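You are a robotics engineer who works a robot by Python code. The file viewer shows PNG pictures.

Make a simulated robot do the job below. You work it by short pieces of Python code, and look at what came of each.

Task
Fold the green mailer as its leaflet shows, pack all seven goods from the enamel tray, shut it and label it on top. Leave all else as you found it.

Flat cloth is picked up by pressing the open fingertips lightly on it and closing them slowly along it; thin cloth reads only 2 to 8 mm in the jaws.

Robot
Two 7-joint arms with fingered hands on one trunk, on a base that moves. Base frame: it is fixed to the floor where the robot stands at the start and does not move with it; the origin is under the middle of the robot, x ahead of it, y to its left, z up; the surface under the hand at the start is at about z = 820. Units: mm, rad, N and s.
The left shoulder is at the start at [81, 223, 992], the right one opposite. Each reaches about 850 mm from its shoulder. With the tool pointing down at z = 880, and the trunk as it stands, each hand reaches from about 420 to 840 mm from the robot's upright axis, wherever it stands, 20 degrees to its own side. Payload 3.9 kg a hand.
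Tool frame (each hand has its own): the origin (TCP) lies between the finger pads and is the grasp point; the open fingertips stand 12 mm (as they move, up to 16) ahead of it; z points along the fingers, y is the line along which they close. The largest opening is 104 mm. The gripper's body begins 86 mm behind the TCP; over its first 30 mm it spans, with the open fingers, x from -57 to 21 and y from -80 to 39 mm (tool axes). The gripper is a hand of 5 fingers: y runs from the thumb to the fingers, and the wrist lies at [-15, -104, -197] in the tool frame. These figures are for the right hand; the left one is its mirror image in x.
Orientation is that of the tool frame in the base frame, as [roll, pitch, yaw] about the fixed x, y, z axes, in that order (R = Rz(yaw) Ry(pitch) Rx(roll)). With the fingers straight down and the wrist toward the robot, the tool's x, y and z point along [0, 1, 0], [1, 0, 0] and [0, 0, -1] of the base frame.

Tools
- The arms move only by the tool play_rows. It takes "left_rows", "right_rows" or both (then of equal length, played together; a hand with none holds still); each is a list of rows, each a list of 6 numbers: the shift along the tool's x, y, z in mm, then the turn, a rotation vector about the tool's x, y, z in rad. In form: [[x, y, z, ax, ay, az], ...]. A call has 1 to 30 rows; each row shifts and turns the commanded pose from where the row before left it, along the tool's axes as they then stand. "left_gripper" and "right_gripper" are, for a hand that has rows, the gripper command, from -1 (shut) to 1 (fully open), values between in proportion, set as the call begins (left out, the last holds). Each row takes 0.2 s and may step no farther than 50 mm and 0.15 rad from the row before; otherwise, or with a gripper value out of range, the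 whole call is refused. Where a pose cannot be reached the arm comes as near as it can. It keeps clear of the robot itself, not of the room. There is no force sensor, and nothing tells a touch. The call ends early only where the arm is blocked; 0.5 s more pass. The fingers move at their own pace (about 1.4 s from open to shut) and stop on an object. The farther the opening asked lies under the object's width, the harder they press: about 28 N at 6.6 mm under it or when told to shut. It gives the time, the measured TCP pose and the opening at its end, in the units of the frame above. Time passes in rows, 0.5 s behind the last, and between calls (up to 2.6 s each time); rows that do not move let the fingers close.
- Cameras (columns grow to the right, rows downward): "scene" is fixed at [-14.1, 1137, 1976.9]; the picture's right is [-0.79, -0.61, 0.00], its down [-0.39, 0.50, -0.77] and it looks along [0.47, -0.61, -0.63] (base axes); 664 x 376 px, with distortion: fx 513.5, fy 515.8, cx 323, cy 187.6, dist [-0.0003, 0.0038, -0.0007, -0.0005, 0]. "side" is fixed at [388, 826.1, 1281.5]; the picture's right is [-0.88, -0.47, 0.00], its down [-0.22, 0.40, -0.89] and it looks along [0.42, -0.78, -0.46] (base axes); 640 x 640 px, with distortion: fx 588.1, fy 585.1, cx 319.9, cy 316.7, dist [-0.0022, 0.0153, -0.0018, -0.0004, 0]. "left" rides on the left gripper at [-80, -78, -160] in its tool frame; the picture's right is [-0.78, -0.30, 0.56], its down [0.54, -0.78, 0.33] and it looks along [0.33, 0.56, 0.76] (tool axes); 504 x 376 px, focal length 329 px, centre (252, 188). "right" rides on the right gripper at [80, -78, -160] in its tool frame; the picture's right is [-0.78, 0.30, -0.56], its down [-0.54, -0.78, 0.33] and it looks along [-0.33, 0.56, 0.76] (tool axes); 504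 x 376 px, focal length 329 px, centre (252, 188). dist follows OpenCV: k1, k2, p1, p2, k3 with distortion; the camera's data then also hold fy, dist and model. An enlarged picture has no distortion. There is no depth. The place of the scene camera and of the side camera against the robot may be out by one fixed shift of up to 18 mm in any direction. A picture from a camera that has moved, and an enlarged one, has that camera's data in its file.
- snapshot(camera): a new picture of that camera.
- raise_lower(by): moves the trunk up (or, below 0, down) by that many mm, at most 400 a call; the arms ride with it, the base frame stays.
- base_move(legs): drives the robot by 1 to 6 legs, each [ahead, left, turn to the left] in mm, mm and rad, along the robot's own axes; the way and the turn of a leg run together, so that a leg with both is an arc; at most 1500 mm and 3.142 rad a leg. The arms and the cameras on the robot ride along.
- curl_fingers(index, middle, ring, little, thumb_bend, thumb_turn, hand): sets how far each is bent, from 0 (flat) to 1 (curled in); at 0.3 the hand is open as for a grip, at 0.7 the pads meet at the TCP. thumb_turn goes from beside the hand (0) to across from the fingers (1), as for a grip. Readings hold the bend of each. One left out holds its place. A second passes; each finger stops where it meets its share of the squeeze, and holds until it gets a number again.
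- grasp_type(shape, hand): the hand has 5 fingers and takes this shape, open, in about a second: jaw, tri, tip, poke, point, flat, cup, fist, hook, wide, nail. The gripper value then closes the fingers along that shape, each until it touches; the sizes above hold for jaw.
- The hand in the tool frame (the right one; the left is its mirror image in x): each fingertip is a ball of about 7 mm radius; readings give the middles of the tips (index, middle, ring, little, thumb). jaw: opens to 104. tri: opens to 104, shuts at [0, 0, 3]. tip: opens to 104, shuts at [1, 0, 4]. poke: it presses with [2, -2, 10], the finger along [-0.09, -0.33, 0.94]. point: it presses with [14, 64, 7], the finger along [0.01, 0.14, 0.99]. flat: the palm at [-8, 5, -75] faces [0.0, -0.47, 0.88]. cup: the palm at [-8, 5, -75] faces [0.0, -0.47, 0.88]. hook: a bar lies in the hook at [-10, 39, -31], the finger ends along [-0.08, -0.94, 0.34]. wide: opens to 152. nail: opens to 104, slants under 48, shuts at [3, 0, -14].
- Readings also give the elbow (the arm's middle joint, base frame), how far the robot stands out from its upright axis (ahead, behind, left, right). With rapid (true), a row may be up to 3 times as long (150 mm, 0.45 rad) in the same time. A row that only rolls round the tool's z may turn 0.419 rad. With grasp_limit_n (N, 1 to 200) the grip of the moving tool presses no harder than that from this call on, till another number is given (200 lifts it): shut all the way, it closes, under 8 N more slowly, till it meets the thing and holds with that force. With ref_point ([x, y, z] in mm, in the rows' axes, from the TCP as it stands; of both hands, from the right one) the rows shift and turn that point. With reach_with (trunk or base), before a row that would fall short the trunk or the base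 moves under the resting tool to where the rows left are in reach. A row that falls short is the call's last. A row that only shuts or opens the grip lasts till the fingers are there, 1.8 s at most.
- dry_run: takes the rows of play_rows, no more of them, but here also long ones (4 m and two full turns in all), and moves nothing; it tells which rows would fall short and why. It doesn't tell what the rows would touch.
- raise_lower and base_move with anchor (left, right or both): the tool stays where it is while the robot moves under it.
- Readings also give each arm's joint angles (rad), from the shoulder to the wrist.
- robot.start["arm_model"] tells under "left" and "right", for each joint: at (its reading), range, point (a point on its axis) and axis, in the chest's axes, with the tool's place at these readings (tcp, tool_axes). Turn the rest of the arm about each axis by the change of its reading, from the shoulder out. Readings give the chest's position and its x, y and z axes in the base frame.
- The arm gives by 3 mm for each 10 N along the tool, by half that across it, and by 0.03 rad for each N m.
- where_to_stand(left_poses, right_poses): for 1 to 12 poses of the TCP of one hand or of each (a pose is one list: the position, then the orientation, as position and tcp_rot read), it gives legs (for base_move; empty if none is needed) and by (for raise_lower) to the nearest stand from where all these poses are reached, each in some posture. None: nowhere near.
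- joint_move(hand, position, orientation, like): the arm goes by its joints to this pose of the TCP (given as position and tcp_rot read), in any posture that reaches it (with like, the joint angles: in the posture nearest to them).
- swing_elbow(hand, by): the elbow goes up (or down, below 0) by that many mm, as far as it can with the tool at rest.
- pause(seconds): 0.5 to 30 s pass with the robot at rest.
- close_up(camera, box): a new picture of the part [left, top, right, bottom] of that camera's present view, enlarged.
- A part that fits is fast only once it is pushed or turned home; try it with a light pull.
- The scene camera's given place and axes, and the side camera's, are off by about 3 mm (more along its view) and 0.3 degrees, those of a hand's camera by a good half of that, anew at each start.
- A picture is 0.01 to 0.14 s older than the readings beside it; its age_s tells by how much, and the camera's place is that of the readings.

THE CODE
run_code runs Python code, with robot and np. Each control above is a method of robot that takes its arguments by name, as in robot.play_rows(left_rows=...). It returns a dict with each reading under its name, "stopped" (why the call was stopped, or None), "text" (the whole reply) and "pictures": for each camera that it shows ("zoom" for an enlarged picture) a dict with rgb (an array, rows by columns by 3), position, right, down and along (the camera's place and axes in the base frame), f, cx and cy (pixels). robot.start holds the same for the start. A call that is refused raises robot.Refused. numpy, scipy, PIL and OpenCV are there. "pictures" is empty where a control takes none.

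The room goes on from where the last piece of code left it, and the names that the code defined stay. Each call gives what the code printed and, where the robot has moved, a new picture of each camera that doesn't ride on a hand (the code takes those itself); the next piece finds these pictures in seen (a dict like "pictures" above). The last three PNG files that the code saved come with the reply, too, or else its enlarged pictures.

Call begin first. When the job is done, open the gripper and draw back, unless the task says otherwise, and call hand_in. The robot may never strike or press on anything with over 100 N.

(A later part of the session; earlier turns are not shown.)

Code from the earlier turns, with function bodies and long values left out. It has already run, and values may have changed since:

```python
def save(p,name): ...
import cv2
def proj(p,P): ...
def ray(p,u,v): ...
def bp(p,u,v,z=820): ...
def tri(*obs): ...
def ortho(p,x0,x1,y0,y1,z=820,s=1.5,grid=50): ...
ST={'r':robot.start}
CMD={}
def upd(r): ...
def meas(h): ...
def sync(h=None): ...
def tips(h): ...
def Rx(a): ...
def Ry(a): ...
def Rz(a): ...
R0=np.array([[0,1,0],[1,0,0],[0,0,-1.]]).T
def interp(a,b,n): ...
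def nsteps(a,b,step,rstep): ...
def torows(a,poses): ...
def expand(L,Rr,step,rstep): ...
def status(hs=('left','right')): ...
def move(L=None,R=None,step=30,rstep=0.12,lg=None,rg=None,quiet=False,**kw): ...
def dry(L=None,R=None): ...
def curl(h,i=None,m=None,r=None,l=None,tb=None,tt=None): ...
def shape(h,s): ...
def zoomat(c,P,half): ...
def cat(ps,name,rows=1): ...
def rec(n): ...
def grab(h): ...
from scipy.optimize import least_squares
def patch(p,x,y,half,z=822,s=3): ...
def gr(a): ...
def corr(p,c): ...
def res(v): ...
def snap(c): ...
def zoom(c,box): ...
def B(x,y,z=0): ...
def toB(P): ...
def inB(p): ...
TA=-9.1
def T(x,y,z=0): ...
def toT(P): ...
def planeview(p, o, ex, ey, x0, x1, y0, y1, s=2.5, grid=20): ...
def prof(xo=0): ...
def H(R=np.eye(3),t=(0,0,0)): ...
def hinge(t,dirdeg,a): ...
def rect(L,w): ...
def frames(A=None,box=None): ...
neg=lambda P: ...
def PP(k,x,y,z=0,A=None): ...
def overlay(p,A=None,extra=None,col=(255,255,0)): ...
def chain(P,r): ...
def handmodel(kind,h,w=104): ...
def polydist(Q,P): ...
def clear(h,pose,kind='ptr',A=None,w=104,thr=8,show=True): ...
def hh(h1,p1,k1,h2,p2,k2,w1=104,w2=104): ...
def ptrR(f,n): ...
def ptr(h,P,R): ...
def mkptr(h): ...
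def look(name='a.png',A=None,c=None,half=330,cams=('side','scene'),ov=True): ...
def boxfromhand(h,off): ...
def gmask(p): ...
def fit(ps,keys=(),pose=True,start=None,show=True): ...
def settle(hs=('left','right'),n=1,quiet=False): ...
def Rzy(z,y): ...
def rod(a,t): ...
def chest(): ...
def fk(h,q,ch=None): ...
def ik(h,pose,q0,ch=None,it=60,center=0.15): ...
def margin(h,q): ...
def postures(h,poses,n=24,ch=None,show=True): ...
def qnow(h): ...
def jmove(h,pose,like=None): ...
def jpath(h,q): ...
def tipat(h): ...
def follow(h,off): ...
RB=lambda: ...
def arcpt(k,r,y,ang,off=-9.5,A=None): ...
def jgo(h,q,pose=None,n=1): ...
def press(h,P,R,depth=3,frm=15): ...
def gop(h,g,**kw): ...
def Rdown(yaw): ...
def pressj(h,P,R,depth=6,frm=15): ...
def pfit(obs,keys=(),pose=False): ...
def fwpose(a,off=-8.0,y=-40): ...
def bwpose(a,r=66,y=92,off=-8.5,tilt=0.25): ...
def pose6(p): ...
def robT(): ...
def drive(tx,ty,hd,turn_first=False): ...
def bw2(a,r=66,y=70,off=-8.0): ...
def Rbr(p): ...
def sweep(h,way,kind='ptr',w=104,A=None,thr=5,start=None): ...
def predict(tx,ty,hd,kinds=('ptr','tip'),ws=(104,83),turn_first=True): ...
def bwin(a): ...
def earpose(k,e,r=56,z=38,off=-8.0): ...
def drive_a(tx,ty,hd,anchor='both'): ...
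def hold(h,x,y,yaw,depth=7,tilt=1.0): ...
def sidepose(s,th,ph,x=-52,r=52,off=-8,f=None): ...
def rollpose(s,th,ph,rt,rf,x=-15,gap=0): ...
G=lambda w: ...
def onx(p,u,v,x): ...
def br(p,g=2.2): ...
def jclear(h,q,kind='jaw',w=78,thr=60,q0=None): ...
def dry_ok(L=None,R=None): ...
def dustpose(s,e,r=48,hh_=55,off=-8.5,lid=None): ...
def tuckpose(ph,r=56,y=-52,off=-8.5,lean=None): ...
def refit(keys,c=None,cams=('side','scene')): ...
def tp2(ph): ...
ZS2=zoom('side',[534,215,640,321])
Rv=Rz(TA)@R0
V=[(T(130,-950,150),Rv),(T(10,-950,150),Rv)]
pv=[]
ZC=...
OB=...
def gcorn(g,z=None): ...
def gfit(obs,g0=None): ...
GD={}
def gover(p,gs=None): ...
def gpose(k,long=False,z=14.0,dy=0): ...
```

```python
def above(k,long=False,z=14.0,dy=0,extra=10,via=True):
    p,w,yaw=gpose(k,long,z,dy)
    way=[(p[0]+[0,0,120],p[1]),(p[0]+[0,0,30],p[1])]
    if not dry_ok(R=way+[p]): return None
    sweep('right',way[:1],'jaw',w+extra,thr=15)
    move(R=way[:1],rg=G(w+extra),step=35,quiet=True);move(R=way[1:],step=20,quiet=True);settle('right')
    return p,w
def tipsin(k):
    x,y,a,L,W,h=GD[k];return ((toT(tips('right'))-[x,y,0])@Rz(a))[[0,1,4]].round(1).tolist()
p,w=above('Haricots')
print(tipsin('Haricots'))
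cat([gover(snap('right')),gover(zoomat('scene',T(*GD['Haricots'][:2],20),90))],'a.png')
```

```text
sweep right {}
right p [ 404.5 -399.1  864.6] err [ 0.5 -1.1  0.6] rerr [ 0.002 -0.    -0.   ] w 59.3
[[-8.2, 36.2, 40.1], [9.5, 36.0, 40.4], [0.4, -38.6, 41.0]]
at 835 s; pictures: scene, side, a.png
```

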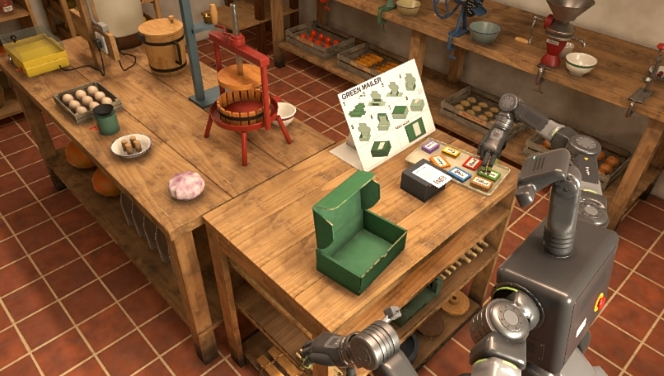

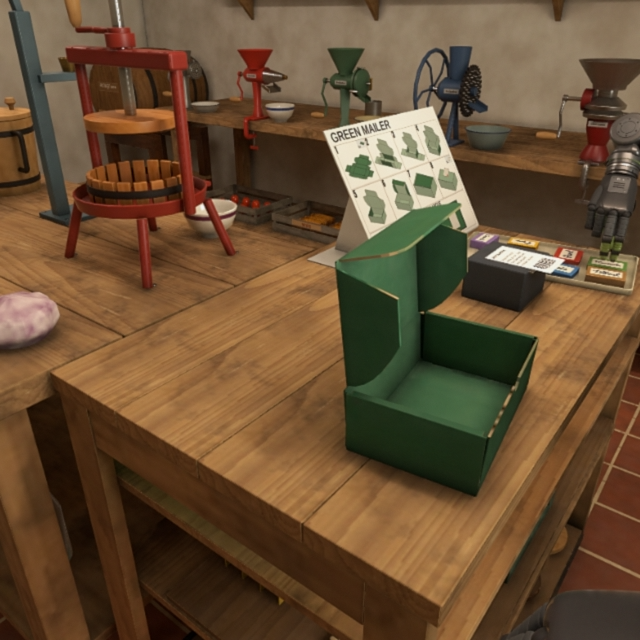

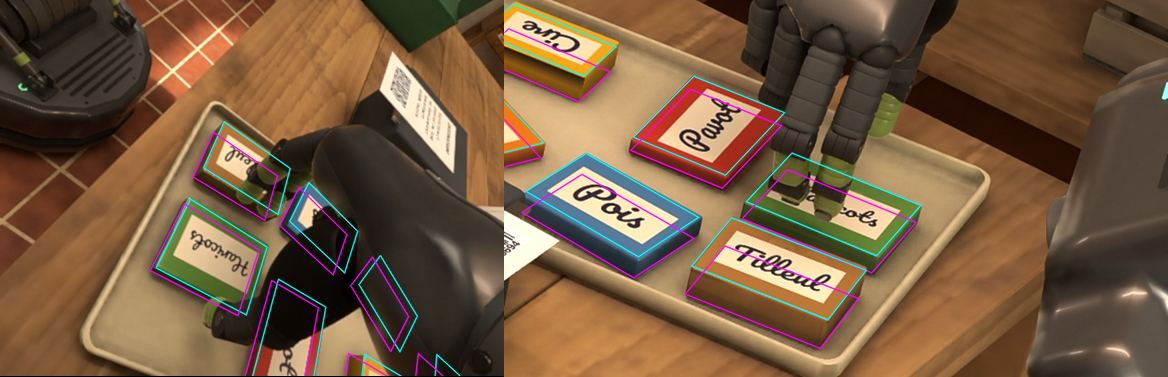

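```python
def grip(k,p,lim=10):
    move(R=[(p[0]+[0,0,6],p[1])],step=8,quiet=True);settle('right',quiet=True)
    move(R=[p],step=3);print('down',tipsin(k))
    gop('right',-1,grasp_limit_n=lim);print('shut',tipsin(k),ST['r']['right_gripper_width'])
    HOLD['z']=toT(meas('right')[0])[2]-1.5
    move(R=[(p[0]+[0,0,24],p[1])],step=8,quiet=True);move(R=[(p[0]+[0,0,60],p[1])],step=15)
    print('lifted',ST['r']['right_gripper_width'],'tcp over its bottom',HOLD['z'].round(1))
HOLD={}
grip('Haricots',p)
cat([zoom('right',[100,110,380,319]),zoomat('scene',meas('right')[0]-[0,0,20],90),zoomat('side',meas('right')[0]-[0,0,20],100)],'a.png')
```

```text
right p [ 405.3 -395.7  839.5] err [1.3 2.3 5.5] rerr [ 0.015 -0.008  0.001] w 59.7
down [[-7.5, 39.7, 15.4], [10.2, 39.6, 17.8], [1.2, -35.1, 15.4]]
shut [[-7.1, 33.0, 16.7], [10.0, 32.3, 17.1], [1.6, -33.1, 16.2]] 50.3
right p [ 405.6 -396.2  895.9] err [1.6 1.8 1.9] rerr [-0.004  0.002  0.001] w 47.0
lifted 47.0 tcp over its bottom 18.4
at 841 s; pictures: scene, side, a.png
```

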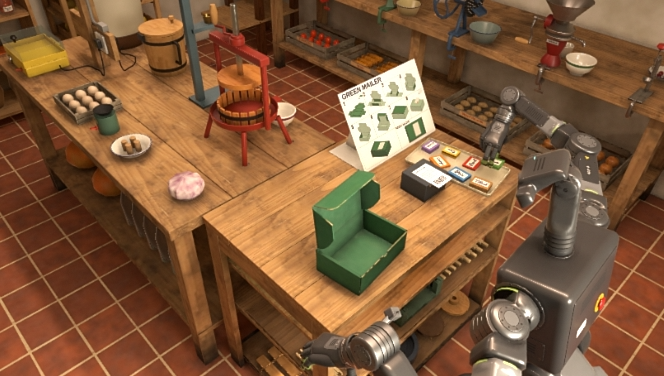

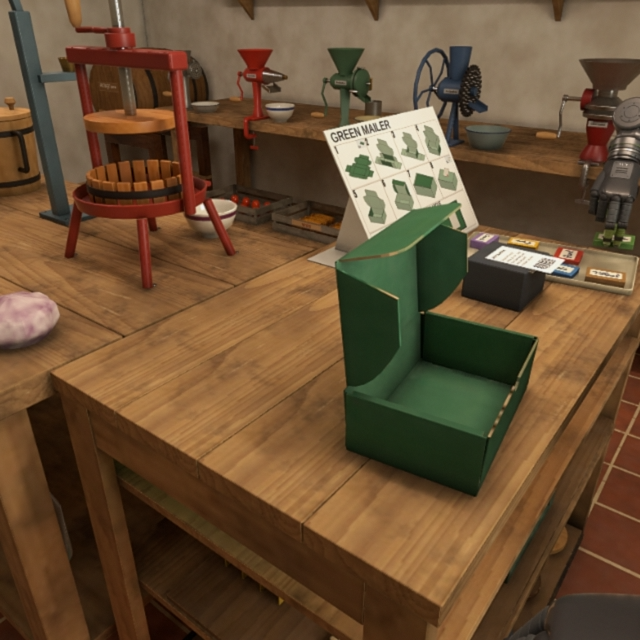

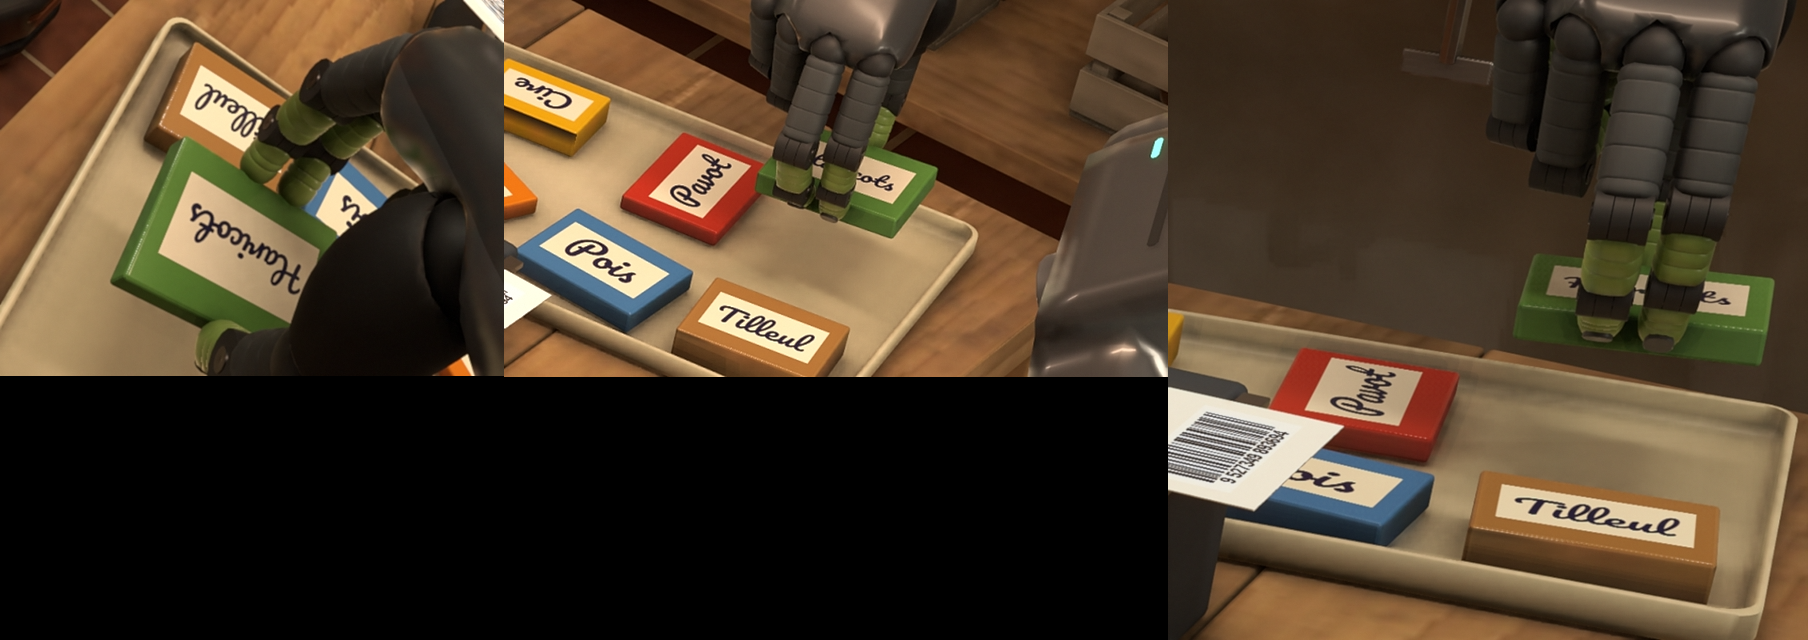

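```python
def carry(y,x=2,yaw=0):
    p,Rr=CMD['right'];Rp=Rdown(yaw)
    t=toT(p)
    way=[(T(t[0],t[1],150),Rr),(T(10,-560,160),Rz(TA+20)@R0),(B(-85,y-30,140),Rp),(B(-50,y,130),Rp),(B(x-8,y,108),Rp),(B(x,y,85),Rp)]
    w=sweep('right',way,'jaw',60,thr=10)
    if w or not dry_ok(R=way): return False
    move(R=way[:3],step=35,quiet=True);move(R=way[3:],step=22,quiet=True);settle('right');return True
def lower(z,over=1.5):
    p,Rr=CMD['right'];b=toB(p)
    move(R=[(B(b[0],b[1],z+8),Rr)],step=12,quiet=True);settle('right',quiet=True)
    for zz in (z+4,z+1,z-over):
        move(R=[(B(b[0],b[1],zz),Rr)],step=3,quiet=True);m=toB(meas('right')[0]);print(round(zz,1),m.round(1))
        if m[2]-zz>2.5: break
def release(w):
    gop('right',G(w+12));p,Rr=CMD['right'];b=toB(p)
    move(R=[(B(b[0],b[1],b[2]+15),Rr)],step=6,quiet=True)
    move(R=[(B(b[0]-8,b[1],108),Rr),(B(-70,b[1],135),Rr),(B(-90,-150,170),Rr)],step=28,quiet=True)
if carry(38):
    lower(14)
cat([snap('right'),zoomat('scene',B(0,0,20),110),zoomat('side',B(0,0,40),130)],'a.png')
```

```text
sweep right {}
right p [544.  260.7 905.1] err [-1.4  0.8  0.1] rerr [-0.004 -0.    -0.001] w 46.6
18 [ 2.4 38.9 18.8]
15 [ 2.3 37.8 17.6]
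at 853 s; pictures: scene, side, a.png
```

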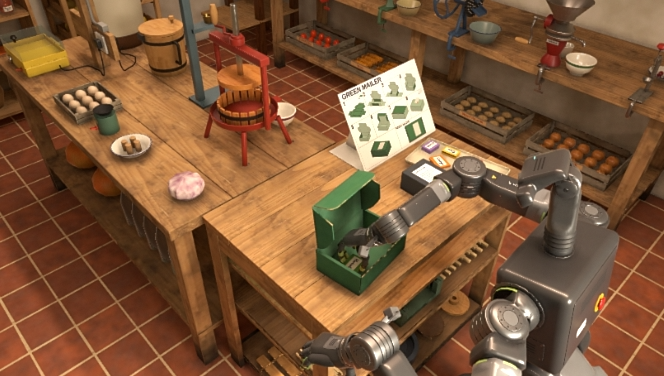

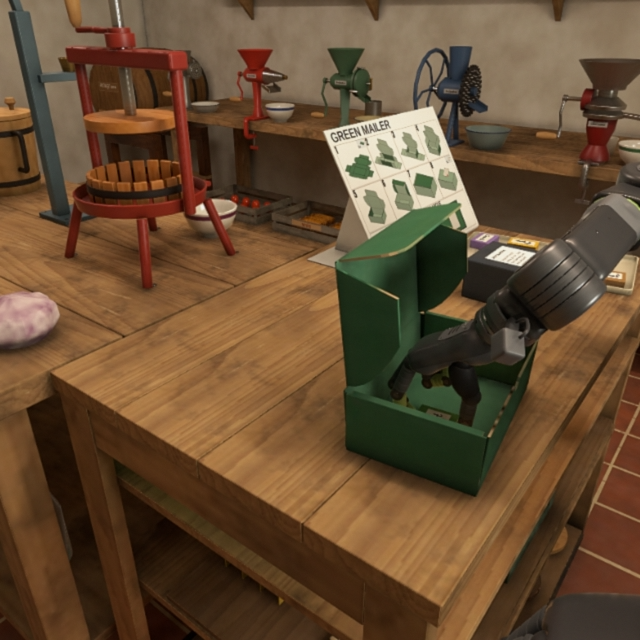

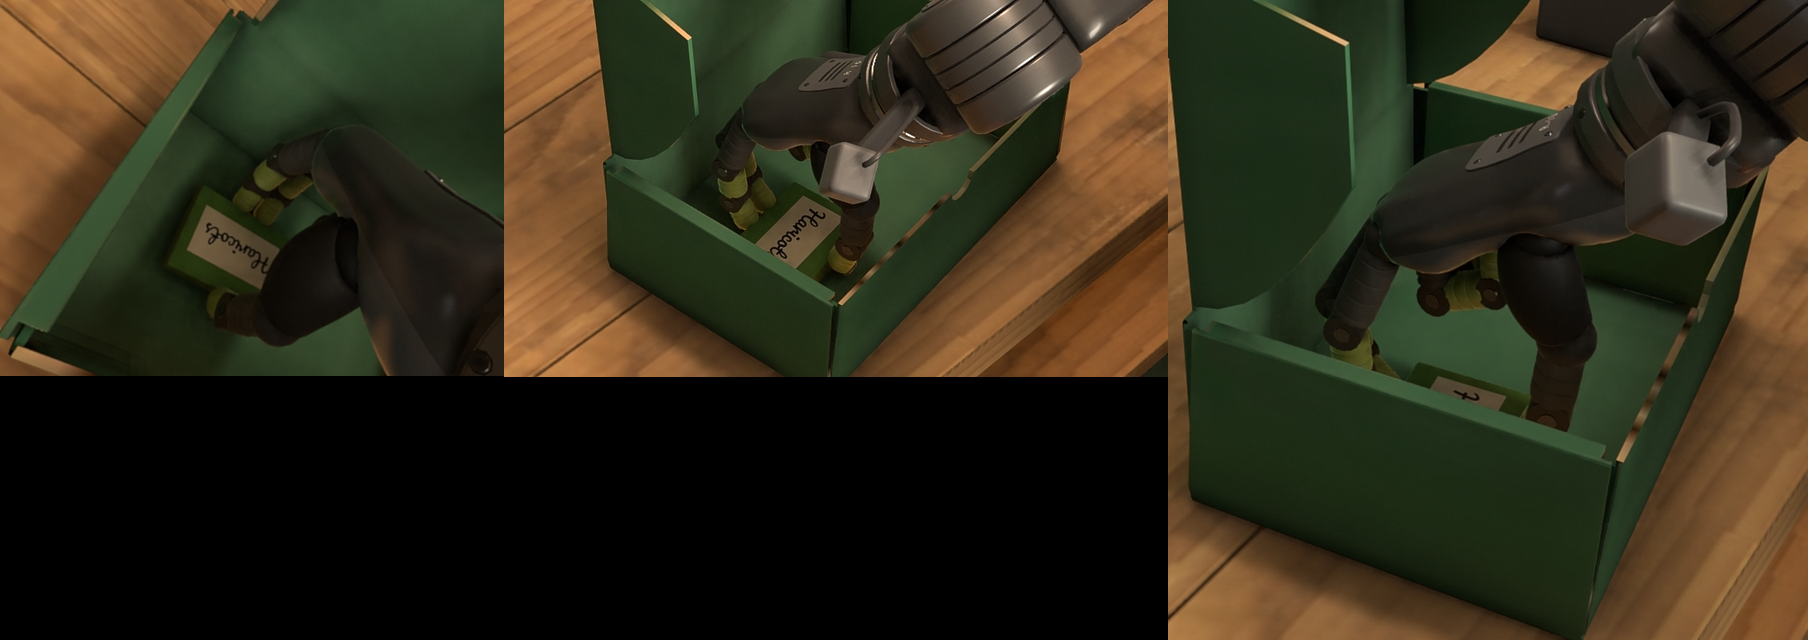

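```python
release(50)
move(R=[(T(10,-600,160),Rz(TA+45)@R0)],step=35,quiet=True)
p,w=above('Tilleul',z=21,dy=-1.5,extra=8)
print(tipsin('Tilleul'))
cat([gover(zoom('right',[100,110,380,319])),gover(zoomat('scene',T(*GD['Tilleul'][:2],20),90)),zoomat('scene',B(0,0,20),110)],'a.png')
```

```text
sweep right {}
right p [ 402.6 -327.3  871.3] err [1.1 0.4 0.3] rerr [-0.001 -0.002  0.004] w 52.9
[[-7.8, 31.9, 47.8], [10.0, 33.6, 47.1], [1.0, -36.3, 47.9]]
at 866 s; pictures: scene, side, a.png
```

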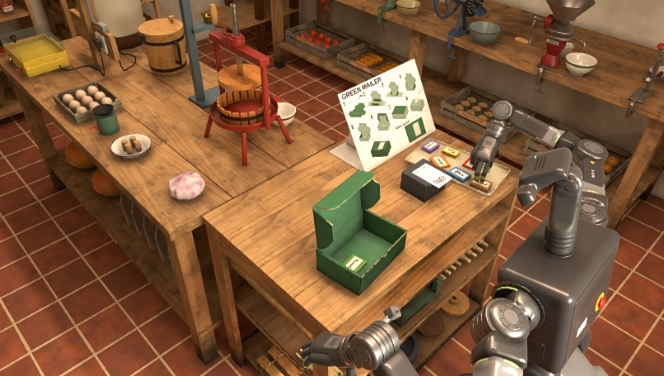

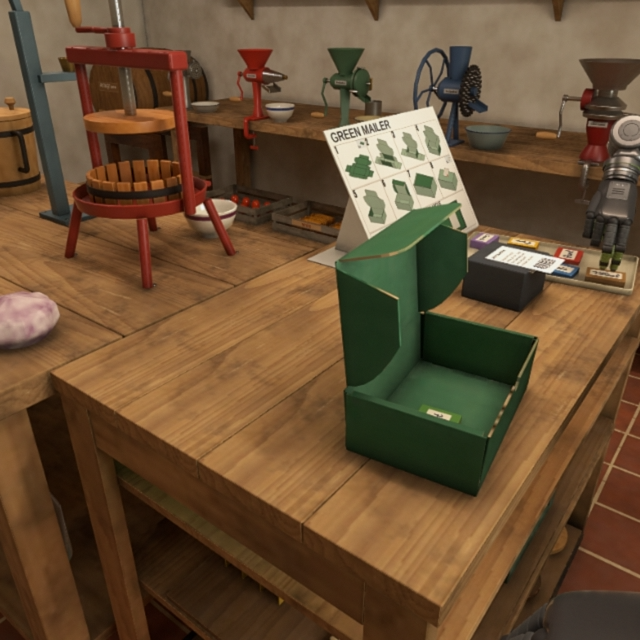

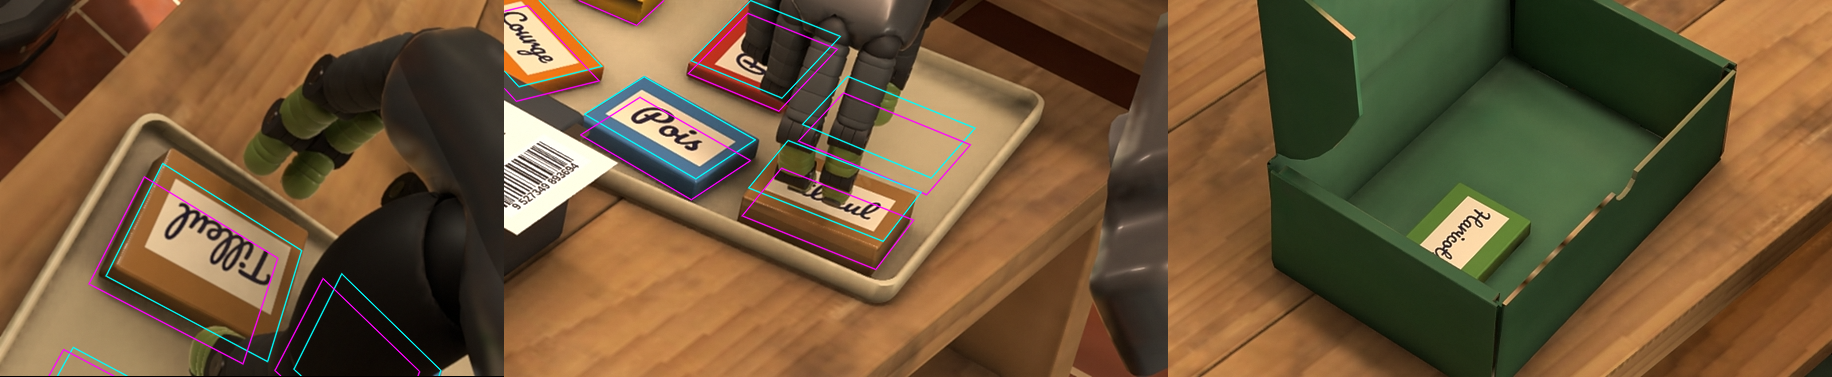

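```python
h1=zoom('right',[120,170,300,304]);s1=zoomat('scene',T(*GD['Tilleul'][:2],20),70);s2=zoomat('side',T(*GD['Tilleul'][:2],20),100)
cat([h1,s1,s2],'a.png')
```

```text
at 866 s; pictures: a.png
```

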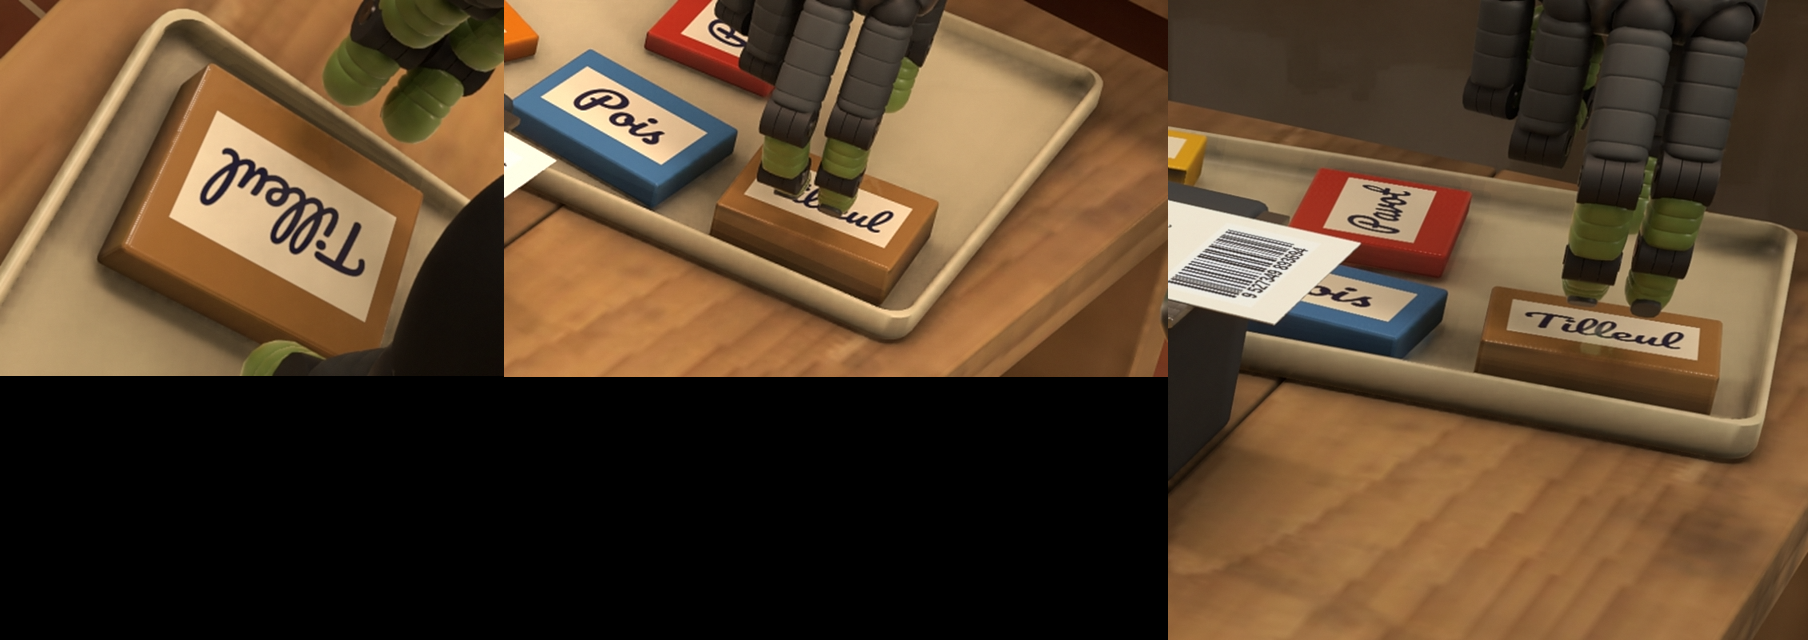

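```python
g,e=gfit([(h1,[(211,63),(423,190),(128,247)]),(s1,[(716-504,201),(891-504,266),(937-504,200)]),(s2,[(1492-1168,286),(1482-1168,337),(1720-1168,376),(1722-1168,320)])],GD['Tilleul'])
print(g.round(1),e);GD['Tilleul']=g
x,y,a,L,W,h=g
rc=tri((h1,176,16),(s1,893-504,319),(s2,1752-1168,424));print(toT(rc[0] if isinstance(rc,tuple) else rc).round(1))
zr=toT(rc[0] if isinstance(rc,tuple) else rc)[2]
for p_,u,v in [(h1,300,103),(h1,400,168),(s1,720-504,252),(s1,800-504,286),(s2,1500-1168,381),(s2,1650-1168,409),(h1,100,113),(h1,30,233)]:
    print(((toT(bp(p_,u,v,820+zr))-[x,y,0])@Rz(a)).round(1))
```

```text
[  69.8 -799.1   12.2   67.1   48.1   19.6] 1.1720978105000028
[  19.4 -772.     9.5]
[-4.2 33.5  9.5]
[30.6 32.2  9.5]
[23.7 37.9  9.5]
[-8.  40.   9.5]
[26.4 31.9  9.5]
[-16.2  35.3   9.5]
[-49.6   3.8   9.5]
[-51.1 -27.5   9.5]
at 866 s; pictures: none, as the robot has not moved
```

```python
p,w,yaw=gpose('Tilleul',z=28.5)
move(R=[(p[0]+[0,0,12],p[1])],rg=G(w+9),step=8,quiet=True);settle('right',quiet=True)
move(R=[p],step=4);print(tipsin('Tilleul'))
gop('right',-1,grasp_limit_n=6);print(tipsin('Tilleul'),ST['r']['right_gripper_width'])
d=-14*p[1][:,1]
move(R=[(p[0]+d,p[1])],step=4);print(ST['r']['right_gripper_width'])
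gop('right',G(w+9))
GD['Tilleul'][:2]+=(d@Rz(TA))[:2]
cat([gover(zoom('right',[100,110,380,319])),gover(zoomat('scene',T(*GD['Tilleul'][:2],20),70))],'a.png')
```

```text
right p [ 403.2 -319.9  848.2] err [ 1.  -0.5 -0.3] rerr [-0.002 -0.003  0.001] w 56.4
[[-8.3, 34.6, 23.7], [9.5, 35.7, 23.8], [0.8, -36.4, 25.2]]
[[-7.4, 25.6, 27.6], [9.5, 26.7, 27.7], [0.6, -26.4, 29.1]] 41.6
right p [ 404.2 -333.7  851. ] err [ 1.2 -0.3  2.5] rerr [ 0.004 -0.005  0.004] w 37.9
37.9
at 871 s; pictures: scene, side, a.png
```

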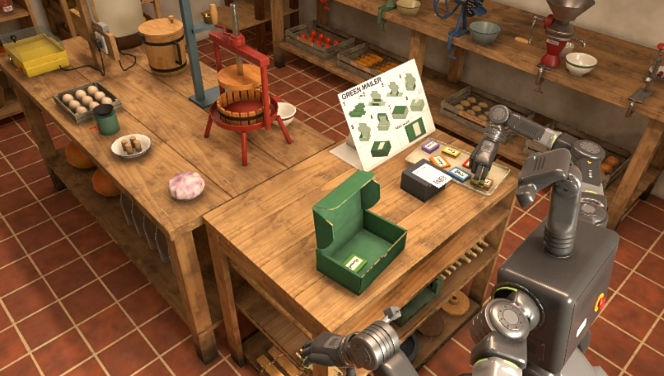

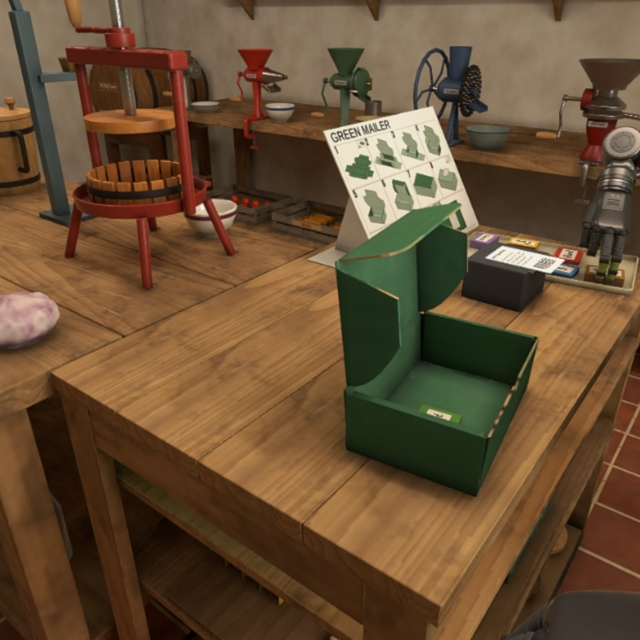

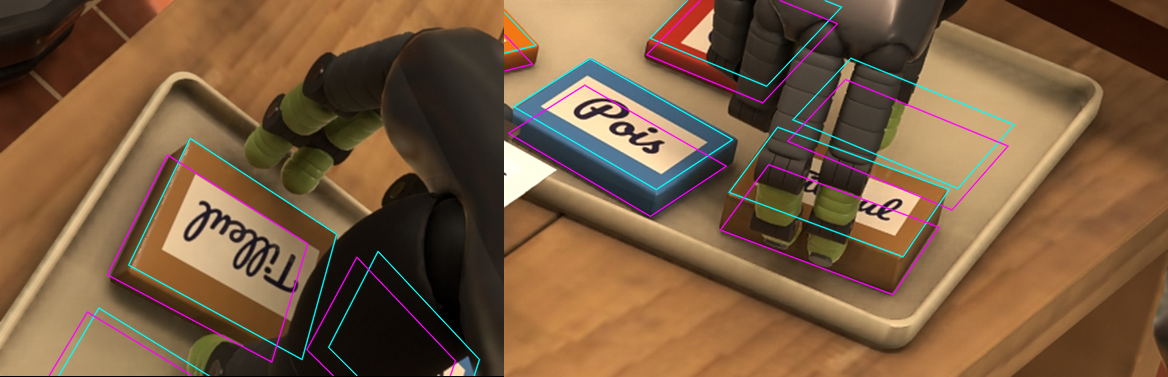

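```python
def grip(k,p,lim=10):
    move(R=[(p[0]+[0,0,8],p[1])],step=8,quiet=True);settle('right',quiet=True)
    move(R=[p],step=3);print('down',tipsin(k))
    gop('right',-1,grasp_limit_n=lim);print('shut',tipsin(k),ST['r']['right_gripper_width'])
    HOLD['z']=toT(meas('right')[0])[2]-3
    move(R=[(p[0]+[0,0,24],p[1])],step=8,quiet=True);move(R=[(p[0]+[0,0,55],p[1])],step=15)
    print('lifted',ST['r']['right_gripper_width'],'tcp over its bottom',HOLD['z'].round(1))
def held(): cat([zoom('right',[100,110,380,319]),zoomat('scene',meas('right')[0]-[0,0,20],90),zoomat('side',meas('right')[0]-[0,0,20],100)],'a.png')
del GD['Haricots']
p,w,yaw=gpose('Tilleul',z=20.5,dy=0.5)
grip('Tilleul',p);held()
```

```text
right p [ 402.4 -332.   841. ] err [-0.6  0.9  0.5] rerr [-0.002 -0.     0.001] w 57.2
down [[-9.9, 37.3, 16.9], [7.8, 37.9, 16.6], [-0.2, -36.0, 18.6]]
shut [[-9.0, 30.3, 16.8], [8.3, 29.4, 17.0], [-0.6, -29.8, 18.1]] 44.1
right p [ 402.8 -332.9  893.5] err [-0.2  0.  -2. ] rerr [-0.002 -0.001  0.001] w 44.1
lifted 44.1 tcp over its bottom 17.7
at 877 s; pictures: scene, side, a.png
```

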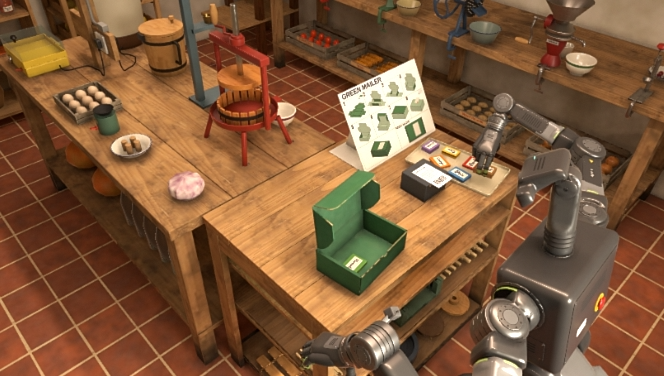

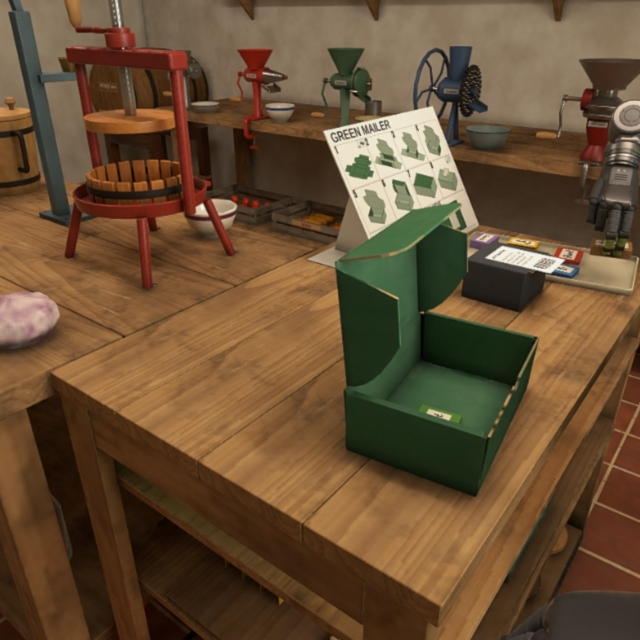

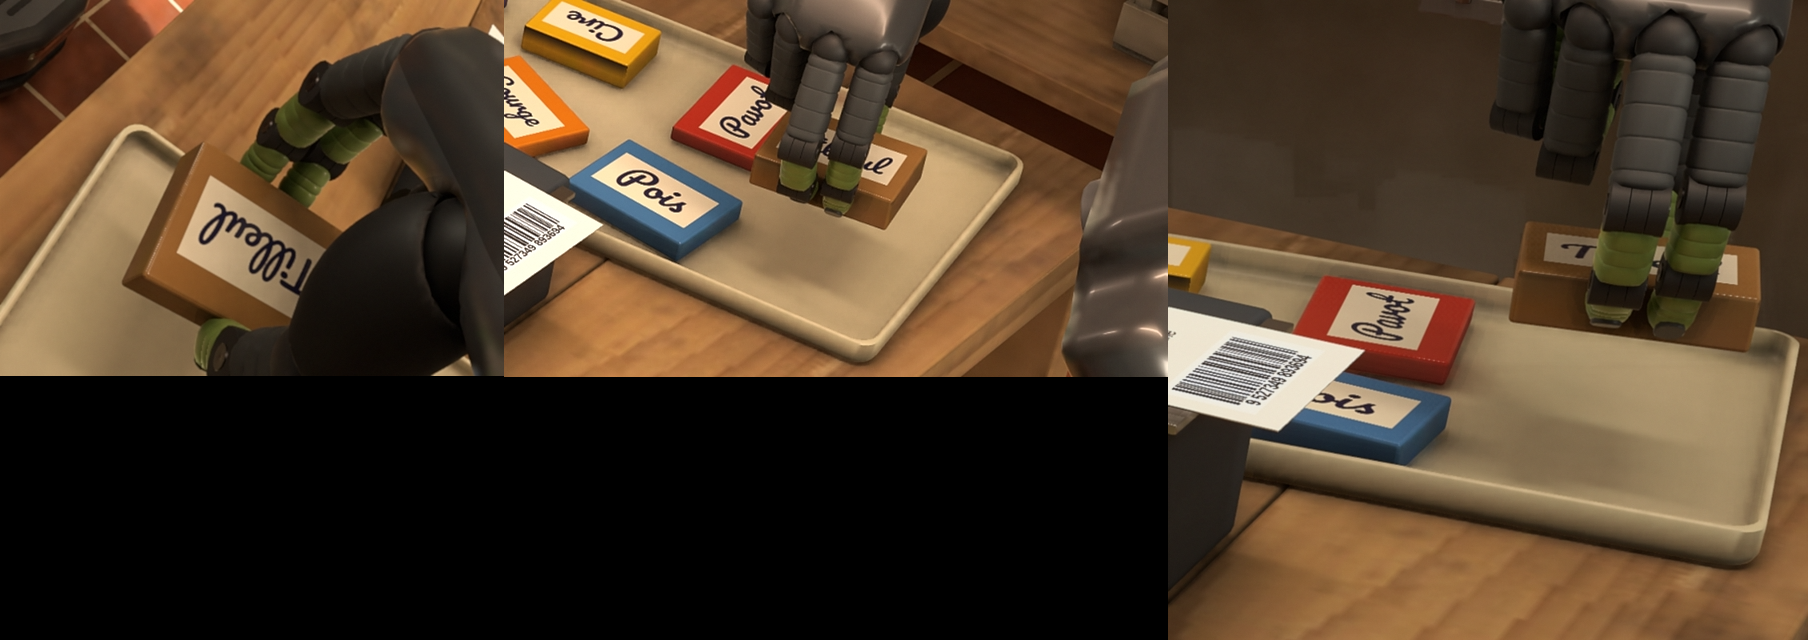

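```python
if carry(-36):
    lower(HOLD['z']+1.4)
    release(46);del GD['Tilleul']
    move(R=[(T(10,-600,160),Rz(TA+10)@R0)],step=35,quiet=True)
    p,w=above('Pavot',z=17,extra=10)
    print(tipsin('Pavot'))
cat([gover(zoom('right',[100,110,380,319])),gover(zoomat('scene',T(*GD['Pavot'][:2],20),90)),zoomat('scene',B(0,0,20),110)],'a.png')
```

```text
sweep right {}
right p [543.2 185.4 905.7] err [-0.4 -0.5  0.7] rerr [0.    0.003 0.001] w 43.8
23.1 [  2.  -36.1  24.1]
20.1 [  3.  -34.8  19.3]
17.6 [  3.9 -37.5  19. ]
sweep right {}
right p [ 481.  -423.7  866.9] err [ 0.8  0.2 -0.1] rerr [-0.002 -0.     0.   ] w 58.3
[[-8.8, 36.5, 43.0], [8.5, 37.4, 43.2], [-0.3, -36.4, 44.2]]
at 902 s; pictures: scene, side, a.png
```

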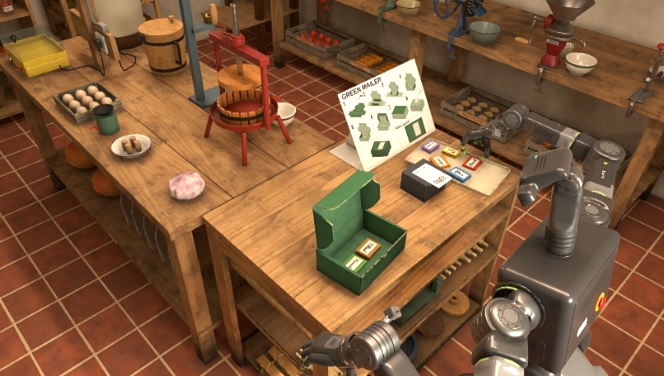

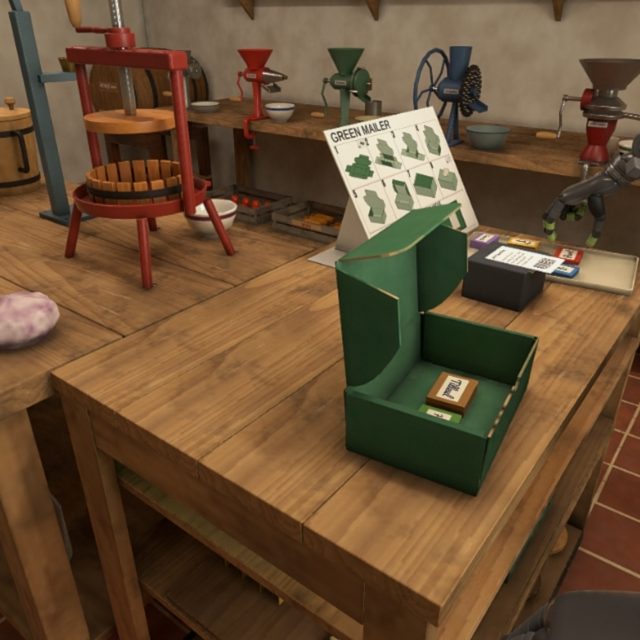

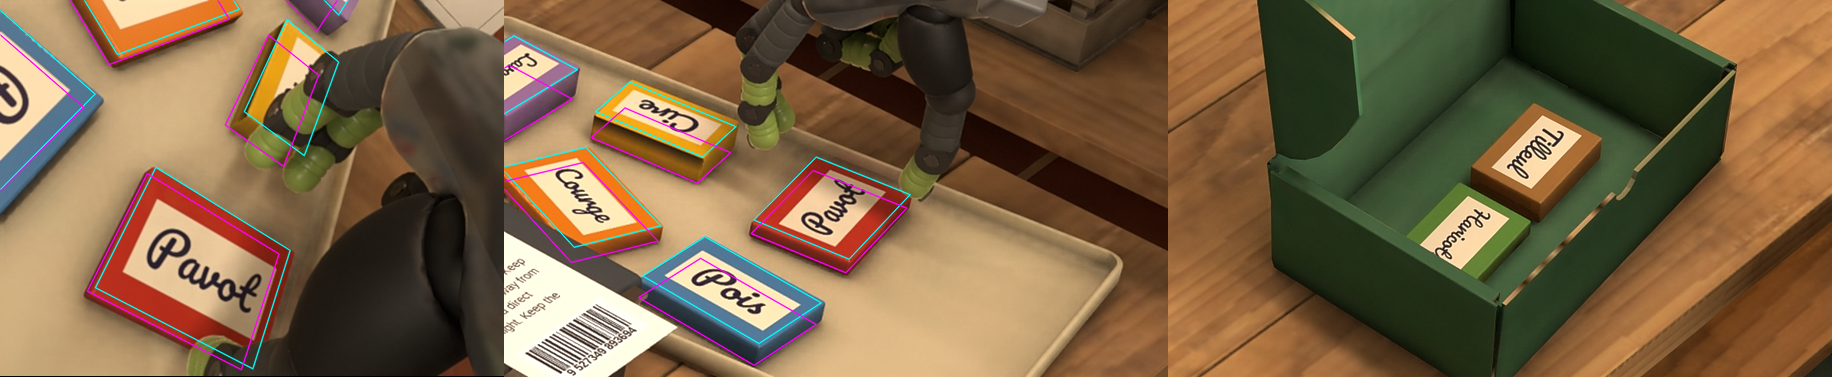

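```python
p,w,yaw=gpose('Pavot',z=15.5)
grip('Pavot',p,lim=8);held()
```

```text
right p [ 480.9 -422.4  836.8] err [0.7 1.5 1.3] rerr [-0.004  0.001 -0.002] w 58.3
down [[-10.0, 36.3, 12.8], [7.3, 37.2, 13.1], [-1.7, -36.6, 14.1]]
shut [[-10.1, 31.4, 13.3], [7.8, 30.6, 12.7], [-1.6, -32.8, 13.9]] 49.1
right p [ 481.5 -422.2  890.7] err [1.3 1.7 0.2] rerr [-0.004  0.001 -0.002] w 46.3
lifted 46.3 tcp over its bottom 14.0
at 907 s; pictures: scene, side, a.png
```

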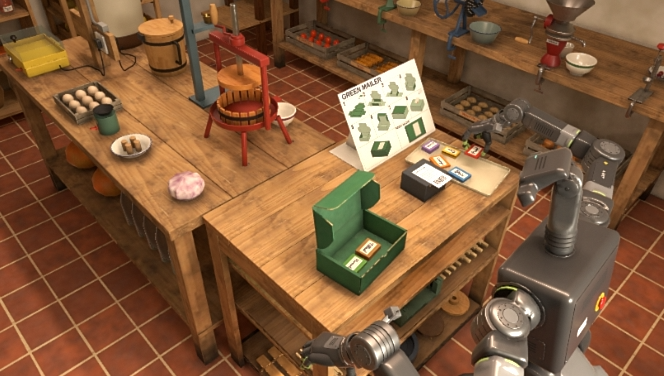

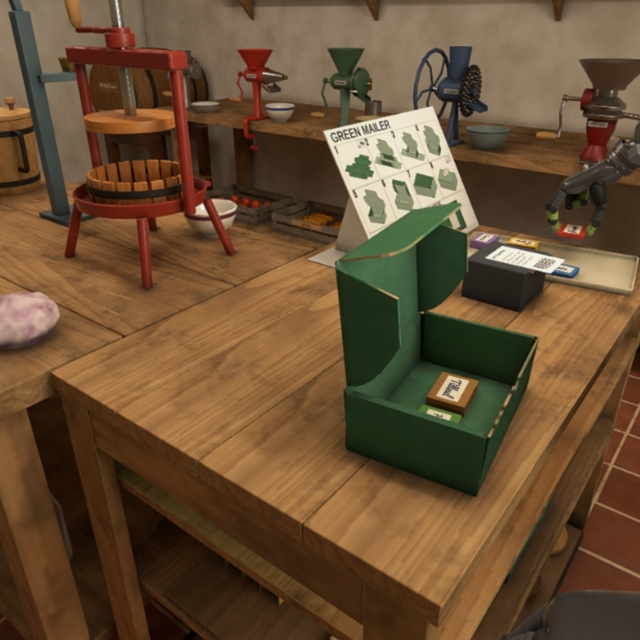

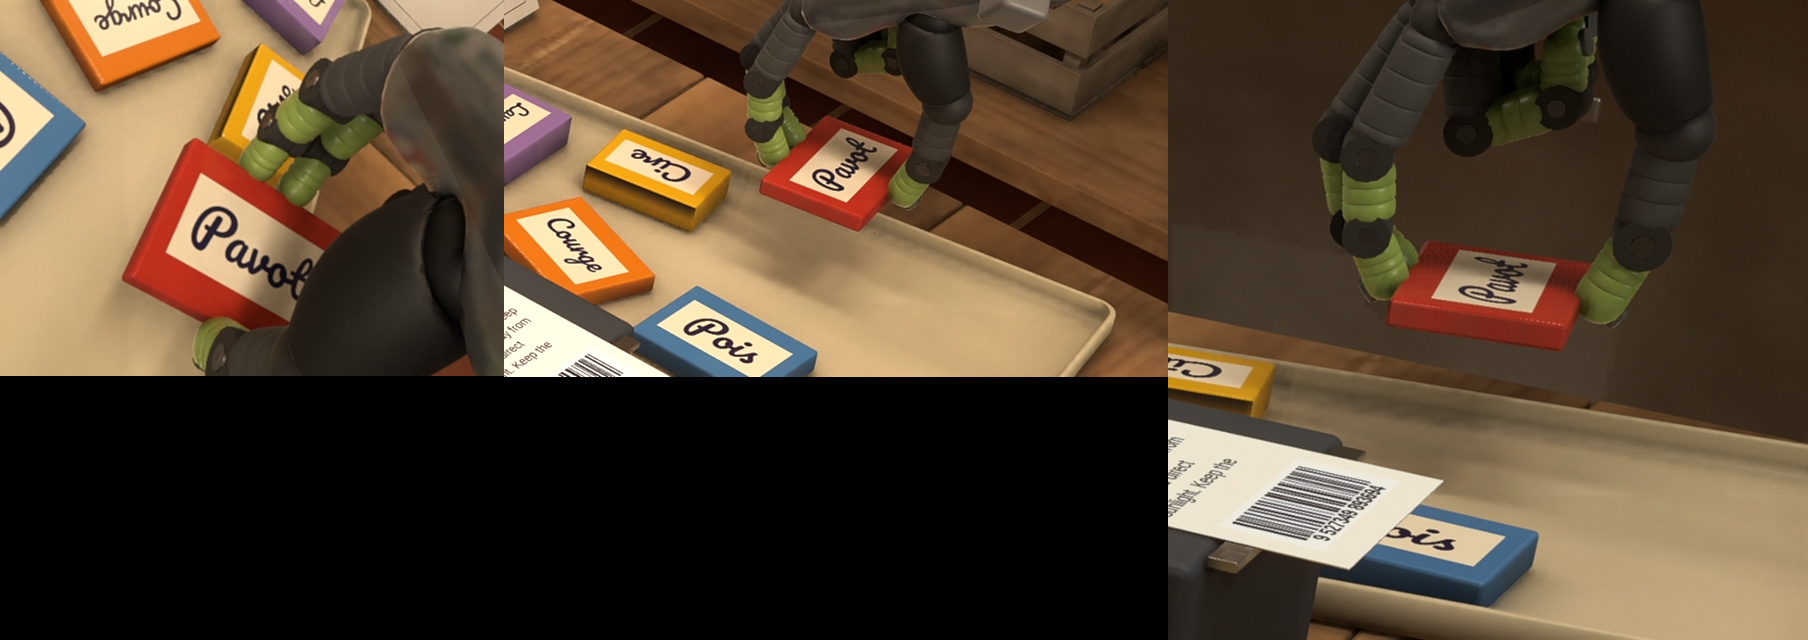

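```python
def steady():
    w0=ST['r']['right_gripper_width'];upd(robot.pause(seconds=2));w1=ST['r']['right_gripper_width'];print('width',w0,w1);return abs(w1-w0)<1.2
def carry(y,x=2,yaw=0):
    p,Rr=CMD['right'];Rp=Rdown(yaw)
    t=toT(p)
    way=[(T(t[0],t[1],135),Rr),(T(70,-560,140),Rz(TA+15)@R0),(B(-72,min(y,-30)-10,135),Rp),(B(-45,y,125),Rp),(B(x-8,y,108),Rp),(B(x,y,85),Rp)]
    w=sweep('right',way,'jaw',60,thr=10)
    if w or not dry_ok(R=way): return False
    move(R=way[:3],step=25,quiet=True);move(R=way[3:],step=20,quiet=True);settle('right');return True
if steady() and carry(-36,x=3):
    lower(HOLD['z']+1.4+17.5)
    zc=zoomat('scene',B(0,0,20),110)
    release(49);del GD['Pavot']
    move(R=[(T(10,-600,160),Rz(TA+45)@R0)],step=35,quiet=True)
    p,w=above('Pois',z=19,extra=8,dy=-1)
    print(tipsin('Pois'))
cat([gover(zoom('right',[100,110,380,319])),gover(zoomat('scene',T(*GD['Pois'][:2],20),90)),zoomat('scene',B(0,0,20),110)],'a.png')
```

```text
width 46.3 46.3
sweep right {}
right p [544.1 185.  904. ] err [-0.5 -0.9 -1. ] rerr [-0.005 -0.001  0.001] w 46.0
36.9 [  1.8 -35.9  38. ]
33.9 [  3.  -38.3  35.8]
31.4 [  1.6 -36.6  32.8]
sweep right {}
right p [ 486.3 -329.7  869.5] err [-1.3  0.1  0.5] rerr [0.001 0.001 0.   ] w 54.0
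[[-9.7, 32.6, 45.2], [6.3, 32.9, 44.9], [-1.7, -36.0, 47.8]]
at 934 s; pictures: scene, side, a.png
```

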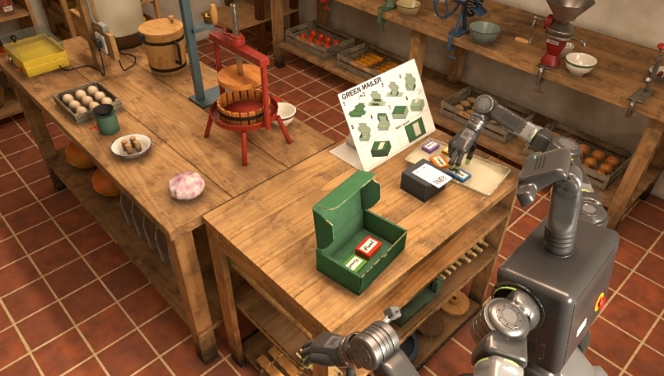

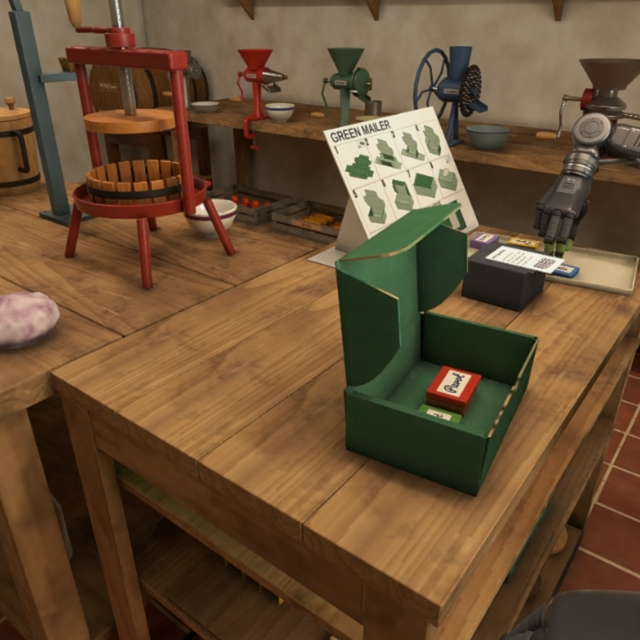

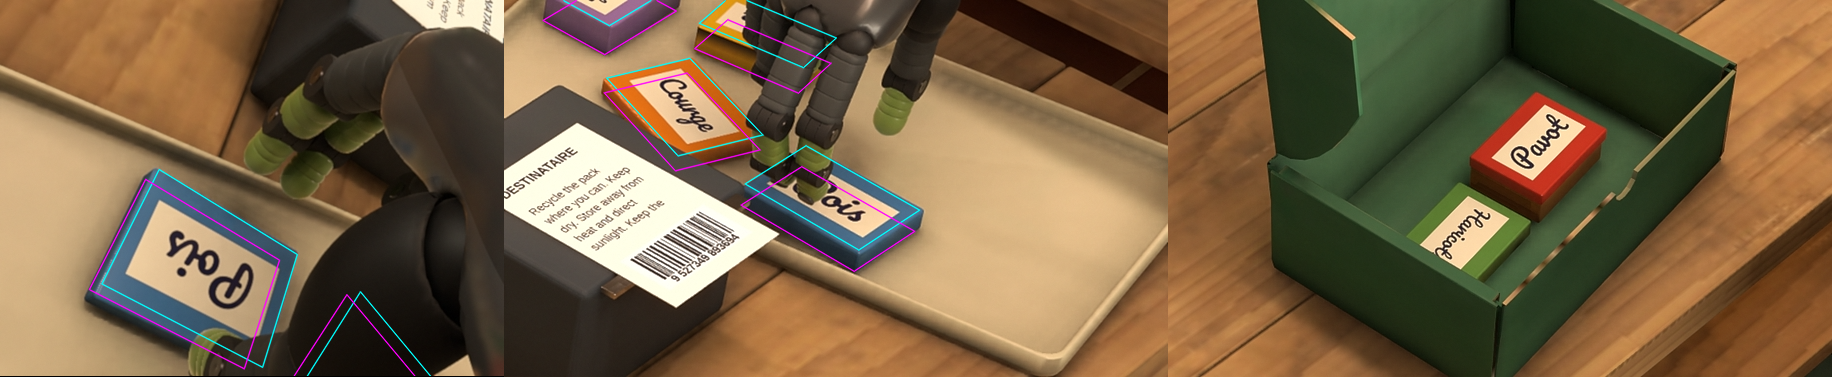

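```python
p,w=above('Pois',long=True,z=17.5,extra=10)
print(tipsin('Pois'))
z0=gover(zoom('right',[100,110,380,319]))
grip('Pois',p,lim=10)
cat([z0,zoom('right',[100,110,380,319]),zoomat('side',meas('right')[0]-[0,0,20],100)],'a.png')
```

```text
sweep right {}
right p [ 488.7 -328.8  867. ] err [ 0.8 -0.  -0.5] rerr [-0.001  0.005 -0.003] w 77.4
[[46.6, 8.6, 42.9], [44.9, -8.5, 43.0], [-45.7, 0.5, 44.6]]
right p [ 487.5 -328.9  839.2] err [-0.4 -0.1  1.7] rerr [-0.002 -0.001  0.002] w 77.4
down [[45.5, 8.5, 15.4], [43.8, -8.6, 15.5], [-46.8, -0.1, 16.5]]
shut [[40.1, 8.7, 14.9], [40.0, -7.4, 15.8], [-40.9, -0.4, 16.6]] 66.5
right p [ 487.  -327.1  894.3] err [-0.9  1.7  1.8] rerr [-0.003 -0.003  0.002] w 64.9
lifted 64.9 tcp over its bottom 16.2
at 946 s; pictures: scene, side, a.png
```

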